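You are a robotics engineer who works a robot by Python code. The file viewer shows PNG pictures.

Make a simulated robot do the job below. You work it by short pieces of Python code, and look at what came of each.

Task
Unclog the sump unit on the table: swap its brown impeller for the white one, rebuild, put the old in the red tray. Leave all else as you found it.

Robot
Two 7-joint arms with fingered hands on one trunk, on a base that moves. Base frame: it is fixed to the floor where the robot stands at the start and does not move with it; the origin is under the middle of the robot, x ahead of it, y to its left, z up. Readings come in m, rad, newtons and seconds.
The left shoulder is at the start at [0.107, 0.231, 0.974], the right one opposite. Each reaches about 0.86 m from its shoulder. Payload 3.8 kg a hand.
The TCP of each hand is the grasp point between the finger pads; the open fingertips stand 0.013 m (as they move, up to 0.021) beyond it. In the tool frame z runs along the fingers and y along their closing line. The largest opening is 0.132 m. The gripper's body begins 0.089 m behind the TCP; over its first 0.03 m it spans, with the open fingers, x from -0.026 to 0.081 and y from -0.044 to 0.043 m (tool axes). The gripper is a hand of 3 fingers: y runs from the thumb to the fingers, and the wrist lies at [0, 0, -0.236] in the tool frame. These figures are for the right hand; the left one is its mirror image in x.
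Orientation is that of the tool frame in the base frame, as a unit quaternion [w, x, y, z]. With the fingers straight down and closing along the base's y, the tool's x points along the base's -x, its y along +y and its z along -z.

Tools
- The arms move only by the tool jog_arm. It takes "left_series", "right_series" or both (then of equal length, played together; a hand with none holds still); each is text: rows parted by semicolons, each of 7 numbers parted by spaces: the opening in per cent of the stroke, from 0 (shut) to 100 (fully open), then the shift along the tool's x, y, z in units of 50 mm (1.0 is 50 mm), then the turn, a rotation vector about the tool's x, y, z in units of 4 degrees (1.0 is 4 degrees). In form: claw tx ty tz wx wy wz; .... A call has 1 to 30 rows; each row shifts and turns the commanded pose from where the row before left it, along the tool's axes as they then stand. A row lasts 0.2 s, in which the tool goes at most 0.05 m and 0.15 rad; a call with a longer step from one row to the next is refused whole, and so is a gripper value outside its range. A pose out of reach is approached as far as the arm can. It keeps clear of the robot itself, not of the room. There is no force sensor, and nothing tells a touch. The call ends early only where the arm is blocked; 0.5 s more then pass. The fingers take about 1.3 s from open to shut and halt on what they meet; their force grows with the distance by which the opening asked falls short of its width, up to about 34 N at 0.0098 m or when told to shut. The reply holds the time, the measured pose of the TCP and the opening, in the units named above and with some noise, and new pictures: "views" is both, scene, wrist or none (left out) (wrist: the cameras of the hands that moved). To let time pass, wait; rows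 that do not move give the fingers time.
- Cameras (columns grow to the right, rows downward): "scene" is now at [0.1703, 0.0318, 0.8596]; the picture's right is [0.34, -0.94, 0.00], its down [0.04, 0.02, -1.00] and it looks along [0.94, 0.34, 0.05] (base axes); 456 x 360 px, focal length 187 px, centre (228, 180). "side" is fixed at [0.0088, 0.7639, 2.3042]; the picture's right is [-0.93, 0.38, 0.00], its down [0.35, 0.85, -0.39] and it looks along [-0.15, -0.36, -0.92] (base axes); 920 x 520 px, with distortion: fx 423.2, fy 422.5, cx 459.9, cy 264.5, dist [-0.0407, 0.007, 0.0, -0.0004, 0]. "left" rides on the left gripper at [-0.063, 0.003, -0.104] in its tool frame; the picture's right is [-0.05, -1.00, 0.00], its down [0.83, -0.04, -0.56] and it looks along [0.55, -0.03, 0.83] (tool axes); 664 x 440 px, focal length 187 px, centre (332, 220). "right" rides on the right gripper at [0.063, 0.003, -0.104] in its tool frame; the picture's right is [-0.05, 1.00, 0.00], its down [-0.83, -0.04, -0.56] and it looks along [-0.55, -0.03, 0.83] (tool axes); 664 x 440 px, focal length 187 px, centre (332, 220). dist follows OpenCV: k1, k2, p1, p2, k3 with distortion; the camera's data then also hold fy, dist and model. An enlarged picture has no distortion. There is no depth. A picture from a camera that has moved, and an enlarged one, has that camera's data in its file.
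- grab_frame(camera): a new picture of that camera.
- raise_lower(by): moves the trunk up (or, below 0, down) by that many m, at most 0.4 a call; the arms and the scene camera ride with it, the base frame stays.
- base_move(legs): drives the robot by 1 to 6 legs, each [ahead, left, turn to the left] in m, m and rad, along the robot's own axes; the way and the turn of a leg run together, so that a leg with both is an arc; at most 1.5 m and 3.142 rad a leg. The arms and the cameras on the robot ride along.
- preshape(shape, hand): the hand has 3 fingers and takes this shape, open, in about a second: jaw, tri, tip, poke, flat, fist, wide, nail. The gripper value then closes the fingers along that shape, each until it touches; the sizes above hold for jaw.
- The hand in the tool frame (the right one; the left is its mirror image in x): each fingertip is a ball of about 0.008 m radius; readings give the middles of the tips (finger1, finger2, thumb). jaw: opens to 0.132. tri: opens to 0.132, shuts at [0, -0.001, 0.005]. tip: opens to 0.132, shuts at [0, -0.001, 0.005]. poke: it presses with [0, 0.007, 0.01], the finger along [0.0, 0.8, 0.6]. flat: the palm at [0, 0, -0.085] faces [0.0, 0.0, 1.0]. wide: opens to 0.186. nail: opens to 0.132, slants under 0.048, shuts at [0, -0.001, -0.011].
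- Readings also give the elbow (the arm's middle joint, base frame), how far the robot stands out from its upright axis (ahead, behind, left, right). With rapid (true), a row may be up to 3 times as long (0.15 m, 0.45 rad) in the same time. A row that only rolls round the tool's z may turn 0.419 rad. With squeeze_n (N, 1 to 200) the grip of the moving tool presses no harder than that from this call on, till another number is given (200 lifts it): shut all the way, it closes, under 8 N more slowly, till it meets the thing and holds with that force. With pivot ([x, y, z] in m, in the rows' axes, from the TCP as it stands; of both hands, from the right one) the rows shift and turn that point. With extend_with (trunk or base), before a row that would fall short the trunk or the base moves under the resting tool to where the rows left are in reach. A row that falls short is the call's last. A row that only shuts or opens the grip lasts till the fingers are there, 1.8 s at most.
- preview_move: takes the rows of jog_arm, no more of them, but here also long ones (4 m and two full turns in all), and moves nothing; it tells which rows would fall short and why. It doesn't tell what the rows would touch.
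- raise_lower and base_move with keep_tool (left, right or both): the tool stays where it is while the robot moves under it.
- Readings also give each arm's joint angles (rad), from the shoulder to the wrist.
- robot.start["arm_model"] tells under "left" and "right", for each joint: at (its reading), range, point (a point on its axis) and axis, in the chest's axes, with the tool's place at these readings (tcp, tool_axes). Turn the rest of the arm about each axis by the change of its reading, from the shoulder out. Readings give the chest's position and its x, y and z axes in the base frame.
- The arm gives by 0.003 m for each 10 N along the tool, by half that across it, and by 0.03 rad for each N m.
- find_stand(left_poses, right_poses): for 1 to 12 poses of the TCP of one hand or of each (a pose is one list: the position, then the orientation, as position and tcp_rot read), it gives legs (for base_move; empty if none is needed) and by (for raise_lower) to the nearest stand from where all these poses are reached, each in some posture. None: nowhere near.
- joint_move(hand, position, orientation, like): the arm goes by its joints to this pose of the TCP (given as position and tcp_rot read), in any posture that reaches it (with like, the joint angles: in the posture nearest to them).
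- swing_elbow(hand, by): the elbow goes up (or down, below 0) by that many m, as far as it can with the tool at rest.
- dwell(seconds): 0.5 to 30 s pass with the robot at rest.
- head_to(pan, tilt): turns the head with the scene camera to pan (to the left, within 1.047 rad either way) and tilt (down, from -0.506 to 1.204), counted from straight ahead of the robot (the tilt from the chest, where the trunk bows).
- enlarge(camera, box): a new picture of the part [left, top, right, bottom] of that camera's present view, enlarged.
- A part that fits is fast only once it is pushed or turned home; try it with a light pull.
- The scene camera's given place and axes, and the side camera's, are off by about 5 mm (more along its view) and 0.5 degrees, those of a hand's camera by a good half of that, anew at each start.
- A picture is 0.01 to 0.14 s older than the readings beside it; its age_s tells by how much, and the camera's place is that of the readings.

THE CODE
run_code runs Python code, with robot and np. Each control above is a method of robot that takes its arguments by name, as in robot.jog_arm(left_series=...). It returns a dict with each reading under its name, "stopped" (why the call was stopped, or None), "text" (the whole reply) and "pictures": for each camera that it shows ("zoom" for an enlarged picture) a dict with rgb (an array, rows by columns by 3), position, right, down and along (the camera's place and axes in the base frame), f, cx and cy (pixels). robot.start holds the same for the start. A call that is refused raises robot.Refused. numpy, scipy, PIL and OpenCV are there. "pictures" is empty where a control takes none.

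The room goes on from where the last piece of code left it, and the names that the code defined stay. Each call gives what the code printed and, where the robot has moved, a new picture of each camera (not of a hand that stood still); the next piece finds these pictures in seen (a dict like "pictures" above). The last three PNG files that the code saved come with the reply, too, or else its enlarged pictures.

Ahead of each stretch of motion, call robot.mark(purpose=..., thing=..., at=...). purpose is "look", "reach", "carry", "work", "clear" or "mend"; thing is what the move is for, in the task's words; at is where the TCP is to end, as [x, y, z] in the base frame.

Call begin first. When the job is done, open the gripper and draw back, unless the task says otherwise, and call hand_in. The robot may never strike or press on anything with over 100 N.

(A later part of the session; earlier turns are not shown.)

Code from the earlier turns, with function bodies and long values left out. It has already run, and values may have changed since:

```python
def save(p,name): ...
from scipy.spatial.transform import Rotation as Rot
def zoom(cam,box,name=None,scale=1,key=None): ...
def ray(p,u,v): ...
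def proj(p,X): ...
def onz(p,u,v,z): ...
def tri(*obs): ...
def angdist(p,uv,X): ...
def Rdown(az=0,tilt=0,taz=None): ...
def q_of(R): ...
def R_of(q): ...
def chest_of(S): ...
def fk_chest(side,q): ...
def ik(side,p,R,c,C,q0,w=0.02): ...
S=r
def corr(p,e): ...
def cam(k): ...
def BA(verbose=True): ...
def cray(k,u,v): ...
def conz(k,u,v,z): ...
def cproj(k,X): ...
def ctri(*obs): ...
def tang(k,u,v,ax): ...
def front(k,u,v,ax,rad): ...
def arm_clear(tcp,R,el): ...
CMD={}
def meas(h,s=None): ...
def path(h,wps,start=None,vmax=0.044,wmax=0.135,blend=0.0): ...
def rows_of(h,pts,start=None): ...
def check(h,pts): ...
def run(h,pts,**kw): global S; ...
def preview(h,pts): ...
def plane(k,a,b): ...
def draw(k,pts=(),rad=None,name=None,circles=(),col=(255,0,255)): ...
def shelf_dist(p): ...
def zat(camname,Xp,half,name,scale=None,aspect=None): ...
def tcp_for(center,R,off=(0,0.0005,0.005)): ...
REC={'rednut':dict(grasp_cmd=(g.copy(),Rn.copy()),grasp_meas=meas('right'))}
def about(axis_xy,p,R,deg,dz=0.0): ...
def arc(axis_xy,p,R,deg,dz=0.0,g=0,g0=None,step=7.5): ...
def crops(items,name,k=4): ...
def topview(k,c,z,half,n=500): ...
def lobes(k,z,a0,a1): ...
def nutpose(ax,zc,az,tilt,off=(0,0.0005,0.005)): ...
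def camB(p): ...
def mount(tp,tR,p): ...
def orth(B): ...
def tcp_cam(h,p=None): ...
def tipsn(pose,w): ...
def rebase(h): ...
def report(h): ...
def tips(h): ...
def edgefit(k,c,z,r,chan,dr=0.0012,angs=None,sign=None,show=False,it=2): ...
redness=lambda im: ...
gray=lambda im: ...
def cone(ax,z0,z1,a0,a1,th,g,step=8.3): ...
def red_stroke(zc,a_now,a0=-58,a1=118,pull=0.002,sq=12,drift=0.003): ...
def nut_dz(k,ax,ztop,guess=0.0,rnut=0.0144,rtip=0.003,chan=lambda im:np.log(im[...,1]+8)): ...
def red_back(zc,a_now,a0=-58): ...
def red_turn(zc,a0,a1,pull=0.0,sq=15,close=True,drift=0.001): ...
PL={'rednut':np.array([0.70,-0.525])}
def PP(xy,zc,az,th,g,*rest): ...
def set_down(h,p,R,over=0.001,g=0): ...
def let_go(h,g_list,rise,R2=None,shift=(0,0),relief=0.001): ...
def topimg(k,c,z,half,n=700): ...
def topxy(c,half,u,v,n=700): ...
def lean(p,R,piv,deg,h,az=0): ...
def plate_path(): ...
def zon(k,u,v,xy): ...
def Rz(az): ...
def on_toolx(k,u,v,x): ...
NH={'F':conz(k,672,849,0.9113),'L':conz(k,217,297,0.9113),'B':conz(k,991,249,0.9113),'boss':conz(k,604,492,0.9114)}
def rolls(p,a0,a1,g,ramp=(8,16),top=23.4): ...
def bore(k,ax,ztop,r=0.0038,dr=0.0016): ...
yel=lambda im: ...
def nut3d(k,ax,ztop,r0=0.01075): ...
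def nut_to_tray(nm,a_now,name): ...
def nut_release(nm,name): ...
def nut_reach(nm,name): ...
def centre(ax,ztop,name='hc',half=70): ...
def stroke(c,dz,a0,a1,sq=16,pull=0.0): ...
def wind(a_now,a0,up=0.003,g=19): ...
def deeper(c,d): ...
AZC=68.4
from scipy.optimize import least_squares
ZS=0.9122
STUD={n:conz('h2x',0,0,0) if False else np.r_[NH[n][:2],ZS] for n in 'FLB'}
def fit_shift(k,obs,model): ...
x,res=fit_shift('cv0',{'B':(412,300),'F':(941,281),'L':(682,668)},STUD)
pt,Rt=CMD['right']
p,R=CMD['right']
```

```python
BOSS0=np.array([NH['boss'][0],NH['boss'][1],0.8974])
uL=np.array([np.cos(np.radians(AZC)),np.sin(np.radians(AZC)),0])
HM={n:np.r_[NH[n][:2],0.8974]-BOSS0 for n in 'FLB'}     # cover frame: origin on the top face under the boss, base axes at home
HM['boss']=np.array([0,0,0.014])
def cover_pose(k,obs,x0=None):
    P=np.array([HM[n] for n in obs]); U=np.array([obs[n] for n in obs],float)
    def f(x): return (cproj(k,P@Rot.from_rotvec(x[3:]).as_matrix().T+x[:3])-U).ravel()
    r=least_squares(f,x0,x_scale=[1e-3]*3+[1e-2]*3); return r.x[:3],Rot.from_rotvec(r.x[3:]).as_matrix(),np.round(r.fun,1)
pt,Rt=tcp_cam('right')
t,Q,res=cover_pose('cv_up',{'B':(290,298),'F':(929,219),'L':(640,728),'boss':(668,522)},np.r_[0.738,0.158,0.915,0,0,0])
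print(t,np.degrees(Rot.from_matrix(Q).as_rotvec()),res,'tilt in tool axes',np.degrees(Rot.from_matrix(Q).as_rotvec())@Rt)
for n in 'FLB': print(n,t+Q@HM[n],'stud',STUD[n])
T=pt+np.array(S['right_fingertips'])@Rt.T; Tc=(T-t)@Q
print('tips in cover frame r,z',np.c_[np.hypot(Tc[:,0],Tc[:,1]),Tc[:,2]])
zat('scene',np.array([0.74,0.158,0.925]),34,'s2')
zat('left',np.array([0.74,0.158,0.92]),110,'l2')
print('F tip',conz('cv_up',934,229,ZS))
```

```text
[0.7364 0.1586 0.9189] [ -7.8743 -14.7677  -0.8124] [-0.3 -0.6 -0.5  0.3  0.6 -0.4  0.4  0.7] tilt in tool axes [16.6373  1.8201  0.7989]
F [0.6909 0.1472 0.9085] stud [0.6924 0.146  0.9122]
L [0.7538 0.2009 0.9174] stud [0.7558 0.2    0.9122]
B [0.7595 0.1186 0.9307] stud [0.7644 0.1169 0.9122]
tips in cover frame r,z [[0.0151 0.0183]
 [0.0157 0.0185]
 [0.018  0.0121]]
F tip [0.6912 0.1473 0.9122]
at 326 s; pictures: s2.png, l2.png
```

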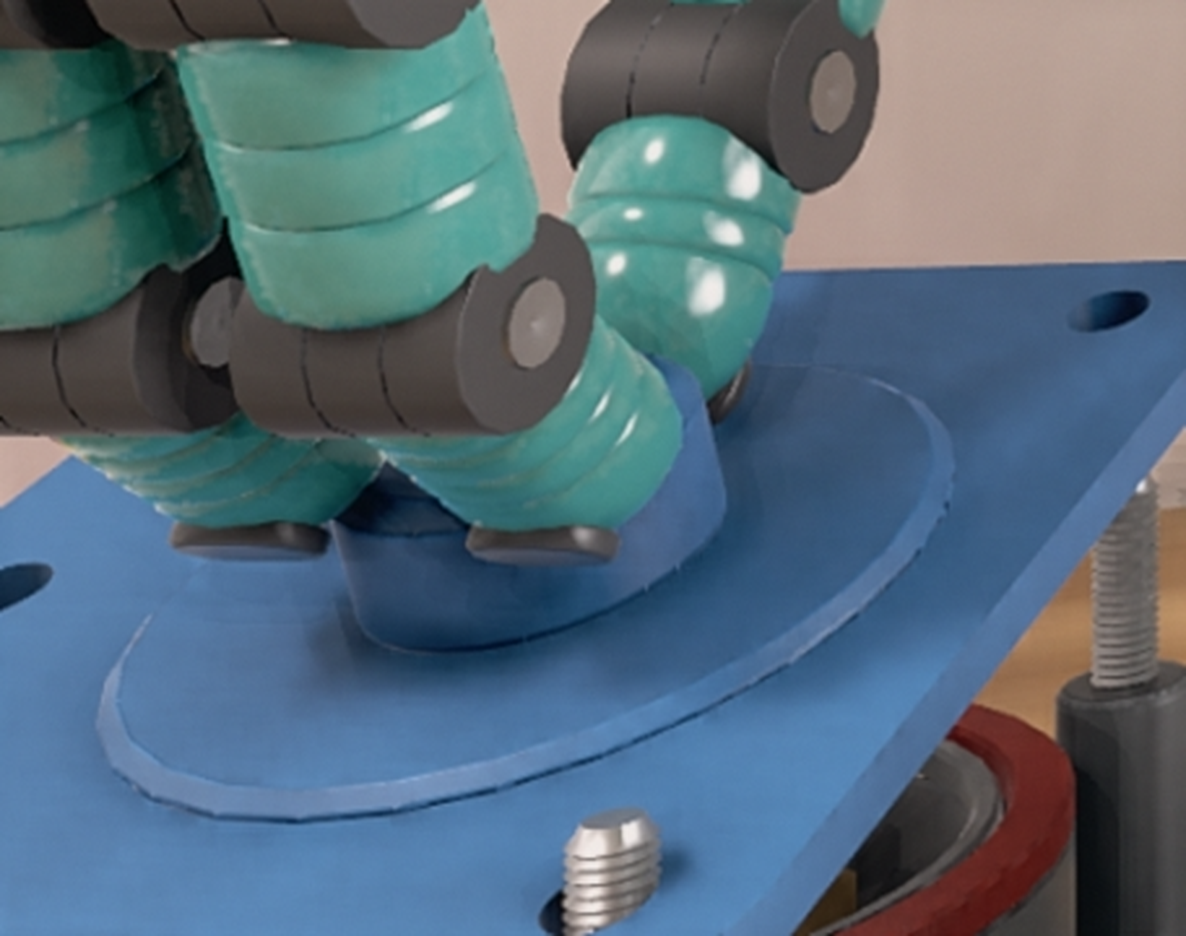

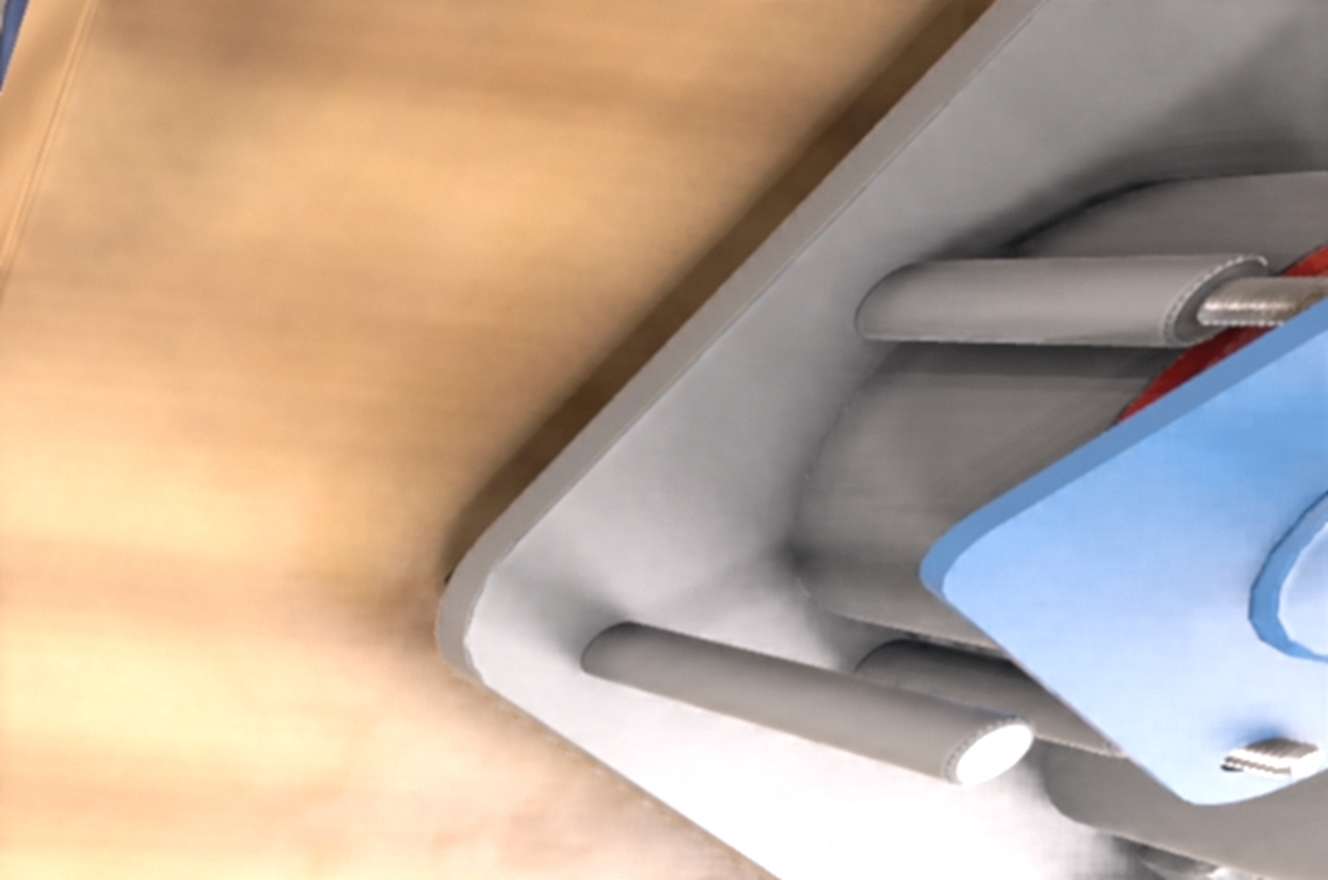

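```python
robot.mark(purpose="mend",thing="blue pump cover",at=[0.743,0.157,0.913])
# refine with the scene picture, aligned on the front stud's tip
dF=conz('s1',603,543,ZS)-np.r_[0.6912,0.1473,ZS]; print('scene offset at F tip',dF)
for n,uv,uh in (('L',(223,398),(640,728)),('B',(913,224),(290,298)),('F',(594,598),(929,219))):
    print(n,ctri(('s1',*uv),('cv_up',*uh)))
piv=np.array([0.6912,0.1473,0.904]); rv=Rot.from_matrix(Q).as_rotvec(); rv[2]=0
def swing(p,R,f,dz=0):
    G=Rot.from_rotvec(-rv*f).as_matrix(); return piv+G@(p-piv)+[0,0,dz],G@R
pS,RS=CMD['right']
pts=[(*swing(pS,RS,f,-0.001),0) for f in (0.08,0.2,0.33,0.46)]
check('right',pts); run('right',pts)
zoom('right',[222,110,462,269],'cv_up',2)
zat('scene',np.array([0.74,0.158,0.905]),55,'s1')
```

```text
scene offset at F tip [-0.0004  0.0015  0.    ]
L (array([0.7545, 0.2028, 0.916 ]), array([0.0006, 0.0006]))
B (array([0.7601, 0.1197, 0.9293]), array([0.0008, 0.0008]))
F (array([0.6903, 0.1489, 0.9058]), array([0.0007, 0.0007]))
rows 4 shelf clearance 0.040 at row 0 ik err 0.0001 q [ 1.91  0.56 -1.09  1.3   1.65 -1.74 -1.6 ] elbow [ 0.621 -0.113  1.116]
right t 326.8 tcp [0.7419 0.1592 0.9325] tcp-cmd mm [ 0.7  2.8 -0.7] rot deg [-0.07  0.27 -0.2 ] w 0.0188 stopped None
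   tips [[0.0112, 0.0162, 0.0042], [-0.0118, 0.0148, 0.0044], [0.0003, -0.0147, 0.0026]] elbow [0.6244, -0.1125, 1.1122] clear 0.047 q [1.906, 0.552, -1.093, 1.29, 1.644, -1.742, -1.595] chest [0.2504, 0.1409, 1.1045]
at 327 s; pictures: scene, right, side, cv_up.png, s1.png
```

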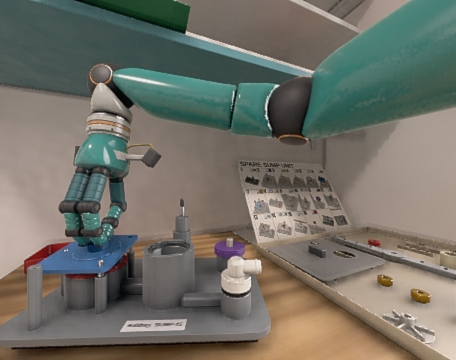

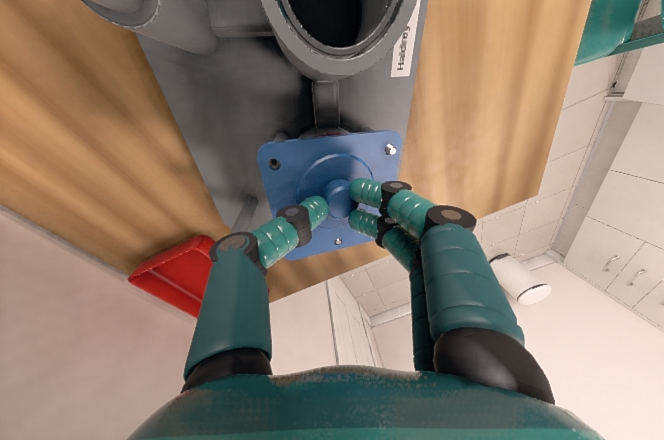

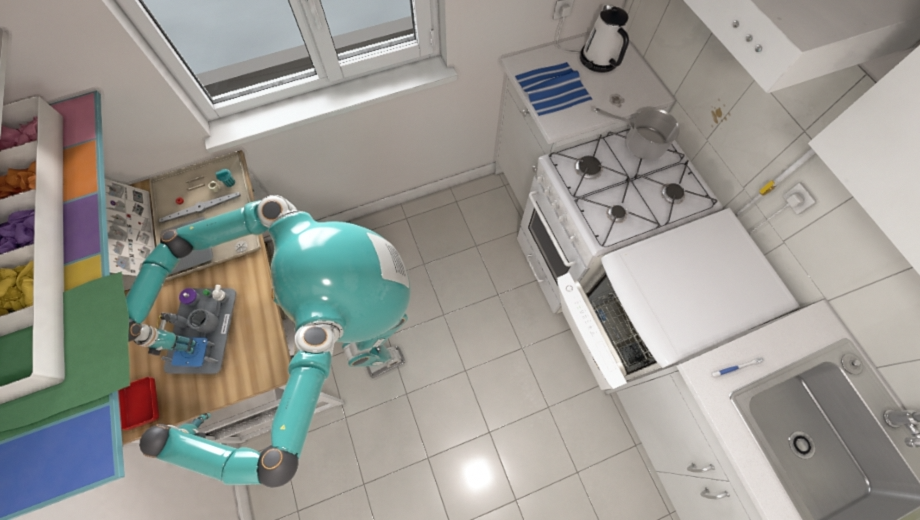

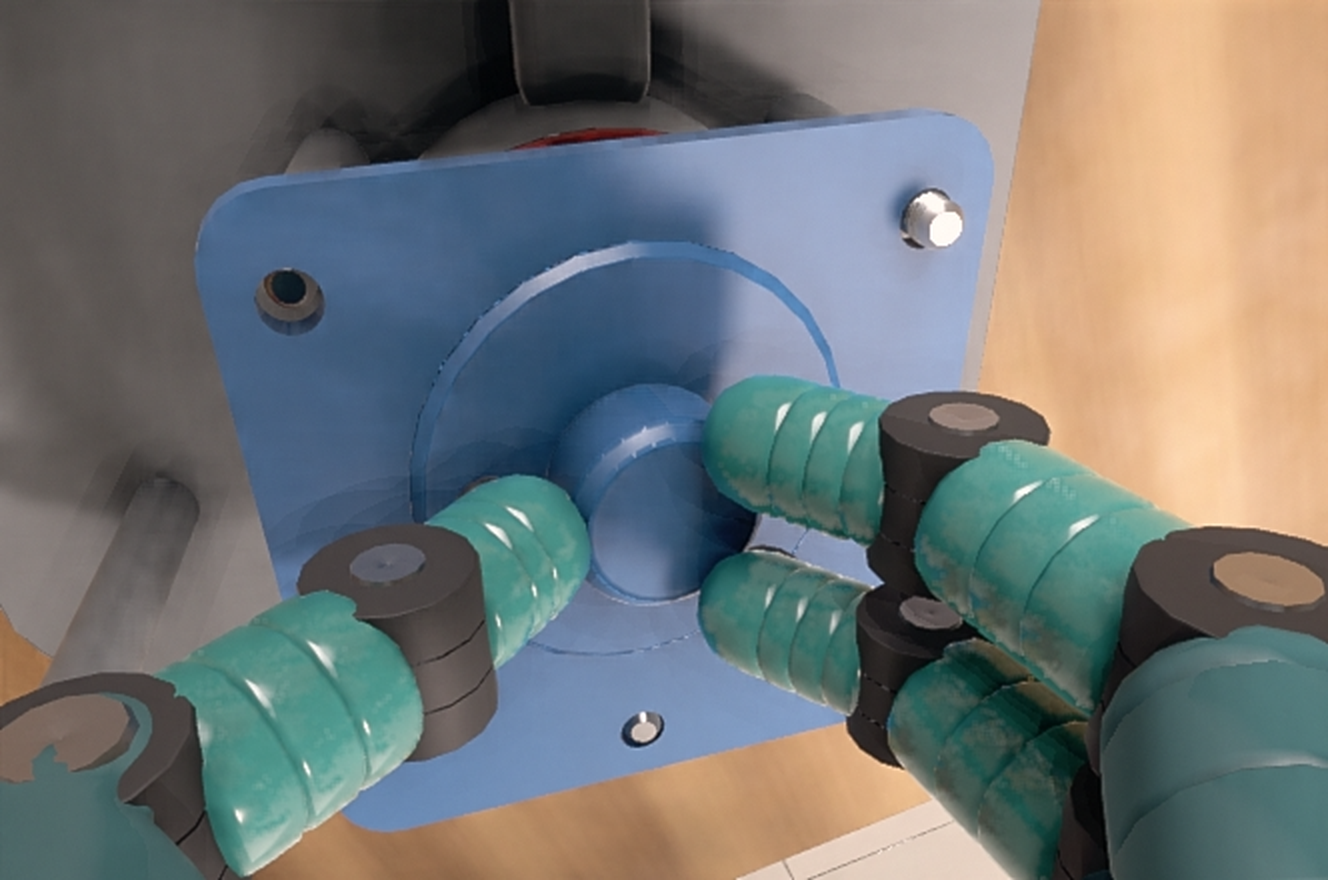

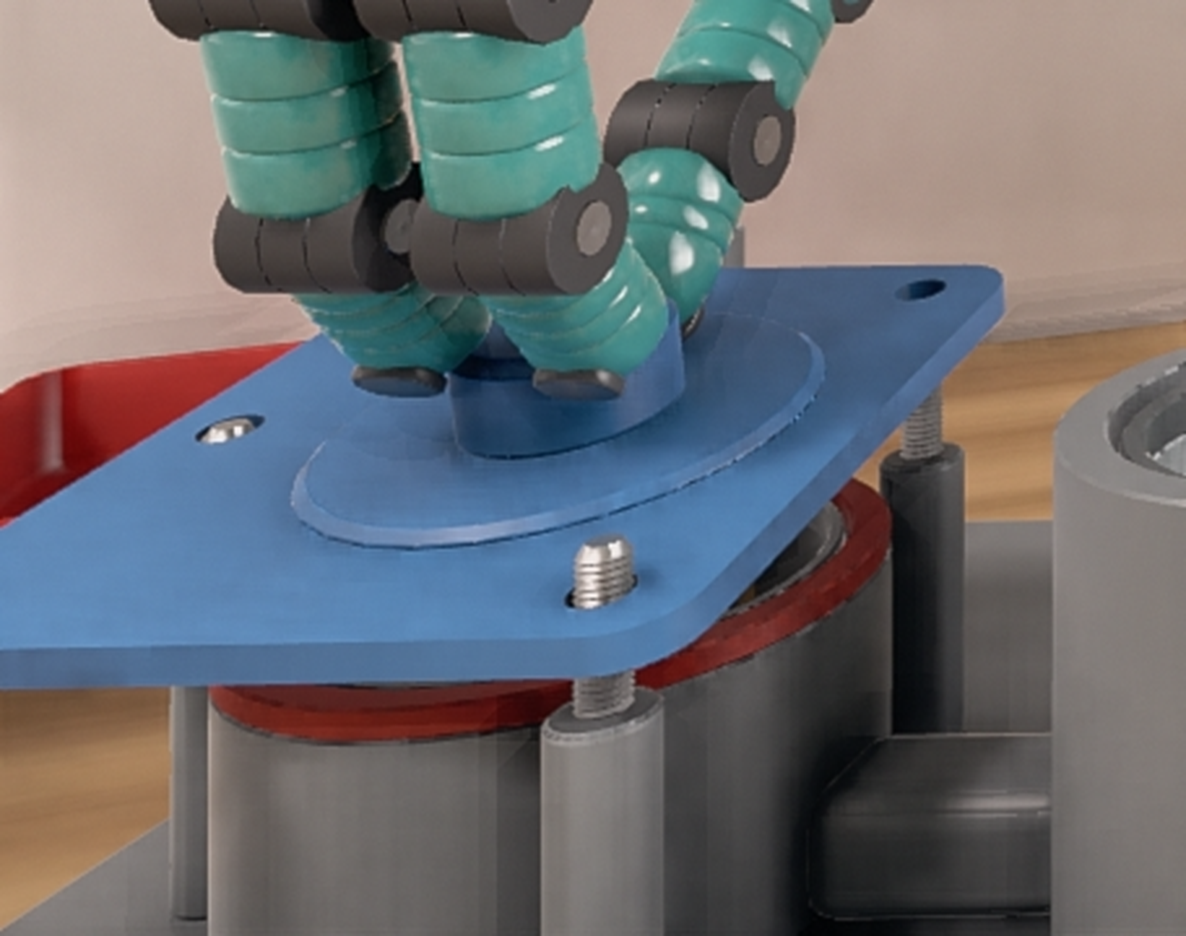

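```python
pts=[(*swing(pS,RS,f,dz),0) for f,dz in ((0.58,-0.001),(0.7,-0.001),(0.83,-0.002),(0.96,-0.003),(1.0,-0.006),(1.0,-0.0088))]
check('right',pts); run('right',pts)
zoom('right',[222,110,462,269],'cv_up',2)
zat('scene',np.array([0.74,0.158,0.905]),55,'s1')
```

```text
rows 6 shelf clearance 0.049 at row 0 ik err 0.0000 q [ 1.86  0.53 -1.06  1.15  1.72 -1.76 -1.72] elbow [ 0.621 -0.109  1.099]
right t 328.3 tcp [0.7441 0.1557 0.9177] tcp-cmd mm [-0.8  1.4 -1.1] rot deg [ 0.13  0.04 -0.12] w 0.0184 stopped None
   tips [[0.0112, 0.0162, 0.0042], [-0.0118, 0.0148, 0.0044], [0.0003, -0.0147, 0.0026]] elbow [0.621, -0.1087, 1.0993] clear 0.069 q [1.857, 0.527, -1.054, 1.148, 1.719, -1.754, -1.714] chest [0.2501, 0.141, 1.1045]
at 328 s; pictures: scene, right, side, cv_up.png, s1.png
```

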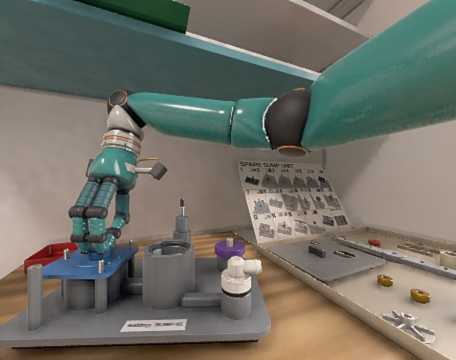

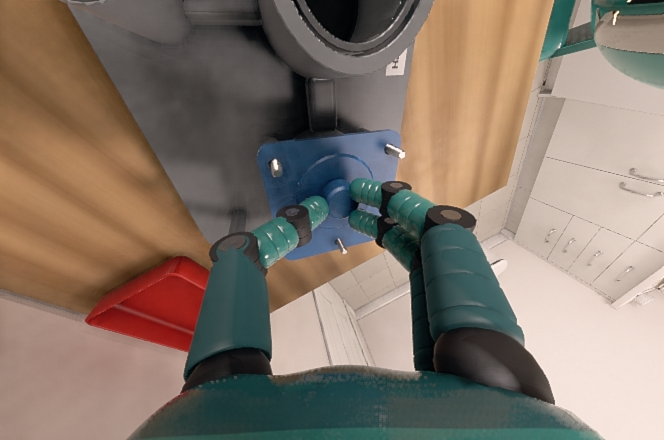

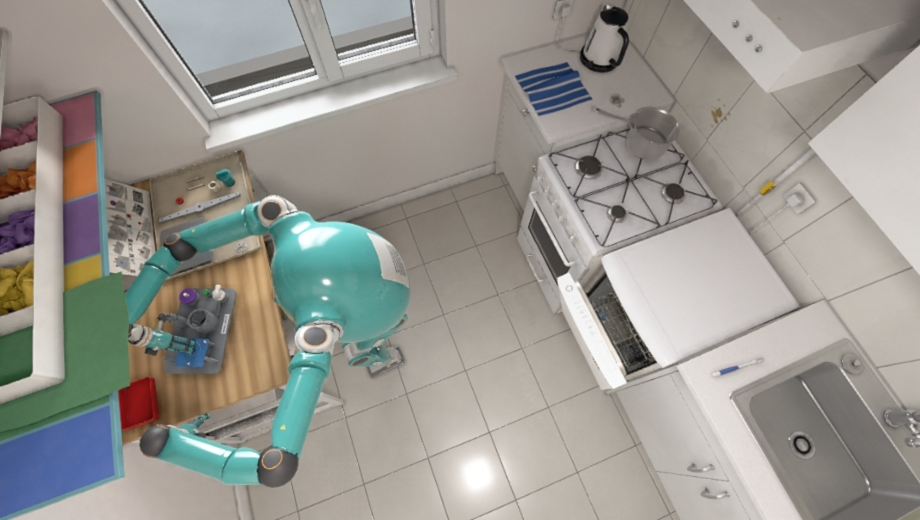

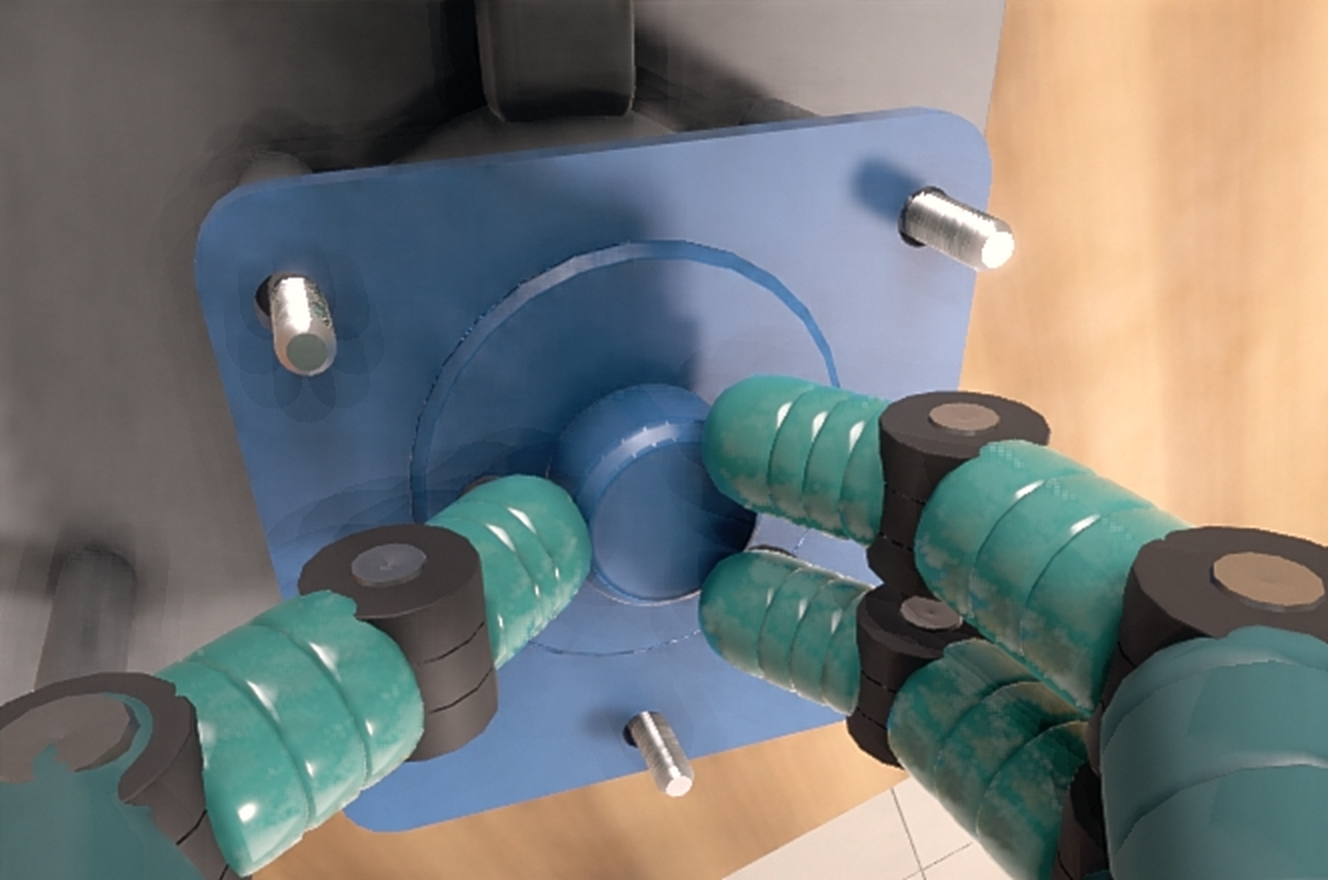

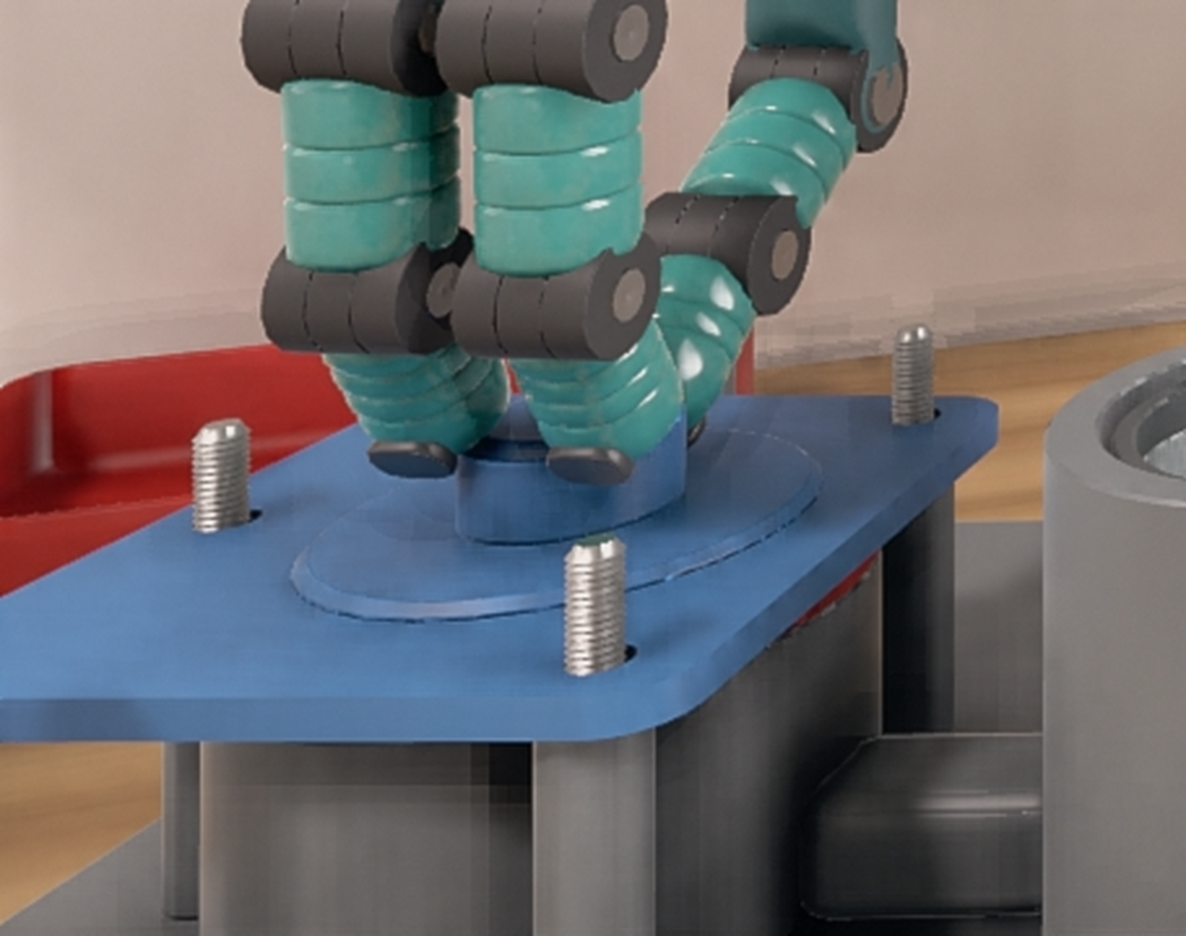

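```python
x,res=fit_shift('cv_up',{'B':(309,351),'F':(996,247),'L':(678,783)},STUD); print(x,res)
rebase('right'); p1,R1=CMD['right']
bo=np.r_[NH['boss'][:2],0.9114]+x[:3]; print(bo)
RC=Rz(AZC)@Rot.from_rotvec([np.radians(-3),0,0]).as_matrix()
print('thumb/finger heights',(RC@np.array([0,-0.02,0.003]))[2],(RC@np.array([0,0.016,0.0045]))[2])
pg=bo+[0,0,0.0021]-Rz(AZC)@np.array([0,0.0003,0])
W=[(p1+[0,0,-0.0005],R1,12),(p1+[0,0,0.0005],R1,22),(pg+[0,0,0.002],RC,25),(pg,RC,24)]
pts=path('right',W); print([np.round(tipsn((p_,R_),0.00132*g_)[:,2],4).tolist() for p_,R_,g_ in pts])
run('right',pts)
zoom('right',[222,110,462,269],'cv_up',2)
zat('scene',np.array([0.74,0.158,0.905]),36,'s1')
```

```text
[-0.0017  0.001   0.0003  0.0023] [-0.8 -1.4 -1.   1.4  2.5  0.4]
[0.7375 0.1584 0.9117]
thumb/finger heights -0.004042607729122598 -0.0036564576065084807
[[0.9166, 0.9174, 0.9081], [0.9195, 0.9203, 0.9072], [0.9159, 0.9163, 0.9084], [0.9121, 0.9121, 0.91], [0.9101, 0.9101, 0.908]]
right t 329.8 tcp [0.7382 0.1605 0.9149] tcp-cmd mm [0.4 2.2 1.1] rot deg [-0.17 -0.06 -0.46] w 0.0335 stopped None
   tips [[0.0119, 0.0257, 0.0054], [-0.0124, 0.0245, 0.0049], [0.0001, -0.0251, 0.0032]] elbow [0.6238, -0.1113, 1.1049] clear 0.062 q [1.89, 0.548, -1.126, 1.365, 1.564, -1.717, -1.534] chest [0.2504, 0.1392, 1.1061]
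at 330 s; pictures: scene, right, side, cv_up.png, s1.png
```

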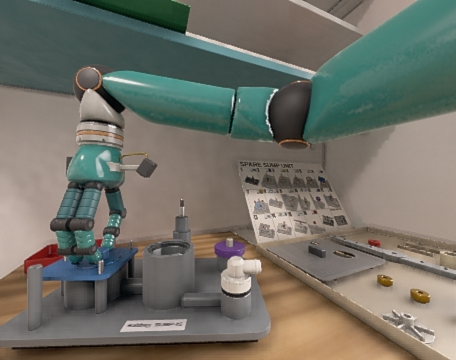

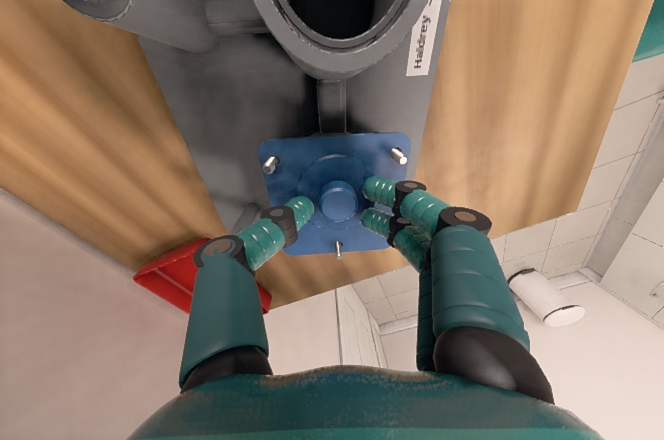

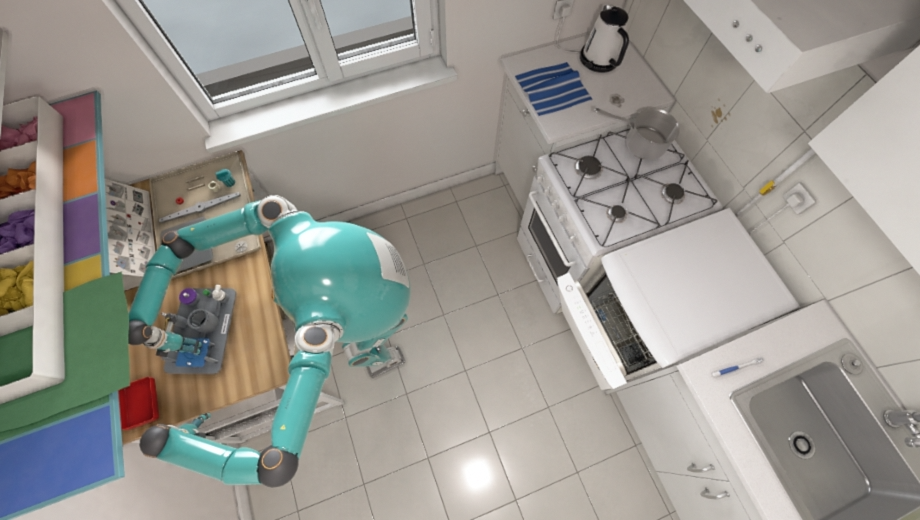

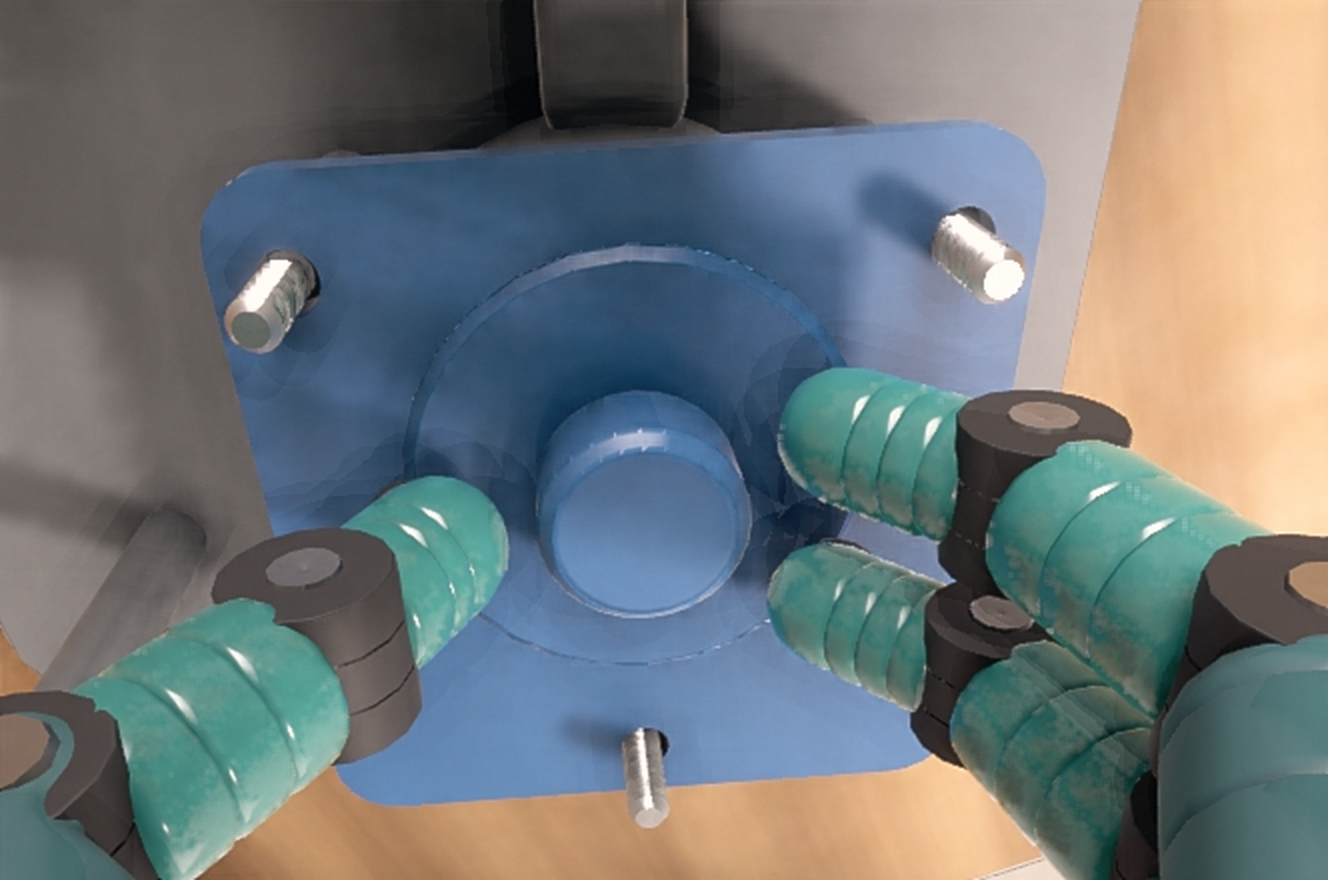

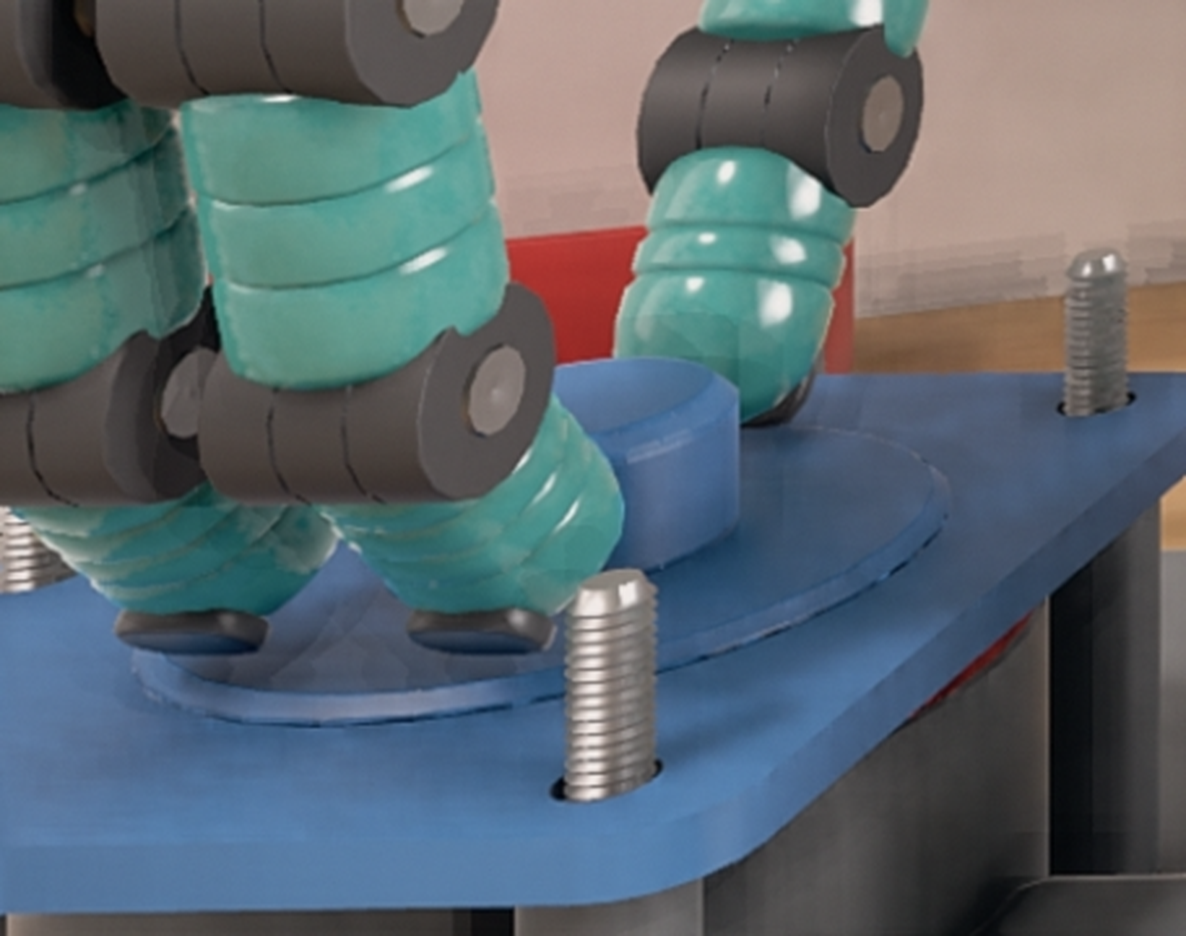

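```python
x,res=fit_shift('cv_up',{'B':(250,329),'F':(1004,279),'L':(649,813)},STUD); print(x,res)
pt,Rt=tcp_cam('right'); bo=np.r_[NH['boss'][:2],0.9114]+x[:3]
print('boss top in tool',(bo-pt)@Rt, 'direct',(conz('cv_up',645,533,bo[2])-pt)@Rt)
Fs=conz('s1',612,580,ZS); off=Fs-(STUD['F']+x[:3]); print('scene off',off)
for nm,uv,loc in (('n1',(480,655),(0.012,0.028,0.015)),('n2',(195,653),(-0.012,0.027,0.015)),('nt',(770,426),(0.003,-0.029,0.014))):
    P=pt+Rt@np.array(loc)+off; print(nm,zon('s1',*uv,P[:2]),P[2])
o=cam('s1')['position']; d=(bo+off)[:2]-o[:2]; d/=np.linalg.norm(d)
print('disc top front',zon('s1',480,682,(bo+off)[:2]-d*0.0275),'disc base',zon('s1',470,713,(bo+off)[:2]-d*0.0292),'hole F',zon('s1',607,781,Fs[:2]))
side=np.array([d[1],-d[0]])
print('boss right edge top of wall/base',zon('s1',739,398,(bo+off)[:2]+side*0.0128),zon('s1',739,520,(bo+off)[:2]+side*0.0128))
```

```text
[-0.0018  0.0023  0.0012 -0.0021] [ 0.9 -1.9 -2.  -0.2  1.5  3. ]
boss top in tool [0.0011 0.0003 0.0023] direct [0.0014 0.0015 0.0024]
scene off [ 0.0007  0.0003 -0.0012]
n1 [0.7078 0.1604 0.9017] 0.9001703535626567
n2 [0.7179 0.1817 0.9016] 0.9000632690686773
nt [0.7639 0.1481 0.8989] 0.8982824394871637
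disc top front [0.7099 0.1609 0.8987] disc base [0.7081 0.1612 0.8971] hole F [0.6913 0.1489 0.8967]
boss right edge top of wall/base [0.7405 0.1473 0.9095] [0.7405 0.1473 0.8982]
at 330 s; pictures: none, as the robot has not moved
```

```python
p,R=CMD['right']; p=p+R@np.array([0.0011,0.0,0.0012])
run('right',[(p,R,20),(p,R,0)],squeeze_n=12)
REC['cover']={'grasp':tcp_cam('right'),'cmd':CMD['right']}
zoom('right',[222,110,462,269],'cv_seat',2)
robot.mark(purpose="carry",thing="blue pump cover",at=[0.552,-0.376,0.846])
run('right',path('right',[(p+[0,0,0.003],R,0,0.0015),(p+[0,0,0.008],R,0,0.003)]))
zoom('right',[222,110,462,269],'cv_up',2)
zat('scene',np.array([0.74,0.158,0.905]),55,'s1')
```

```text
right t 330.9 tcp [0.7384 0.1581 0.9143] tcp-cmd mm [1.1 0.8 1.7] rot deg [-0.16 -0.22 -0.26] w 0.0243 stopped None
   tips [[0.0115, 0.0166, 0.0041], [-0.0124, 0.017, 0.004], [-0.001, -0.018, 0.0022]] elbow [0.6218, -0.1148, 1.11] clear 0.063 q [1.887, 0.555, -1.124, 1.377, 1.559, -1.714, -1.531] chest [0.2506, 0.1392, 1.106]
right t 332.2 tcp [0.7378 0.1573 0.922 ] tcp-cmd mm [0.5 0.1 1.3] rot deg [-0.14 -0.05 -0.27] w 0.0235 stopped None
   tips [[0.0118, 0.0156, 0.0035], [-0.0124, 0.017, 0.004], [-0.001, -0.018, 0.0022]] elbow [0.6216, -0.1134, 1.1158] clear 0.055 q [1.92, 0.564, -1.141, 1.374, 1.592, -1.712, -1.529] chest [0.2515, 0.1403, 1.1037]
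at 332 s; pictures: scene, right, side, cv_seat.png, cv_up.png, s1.png
```

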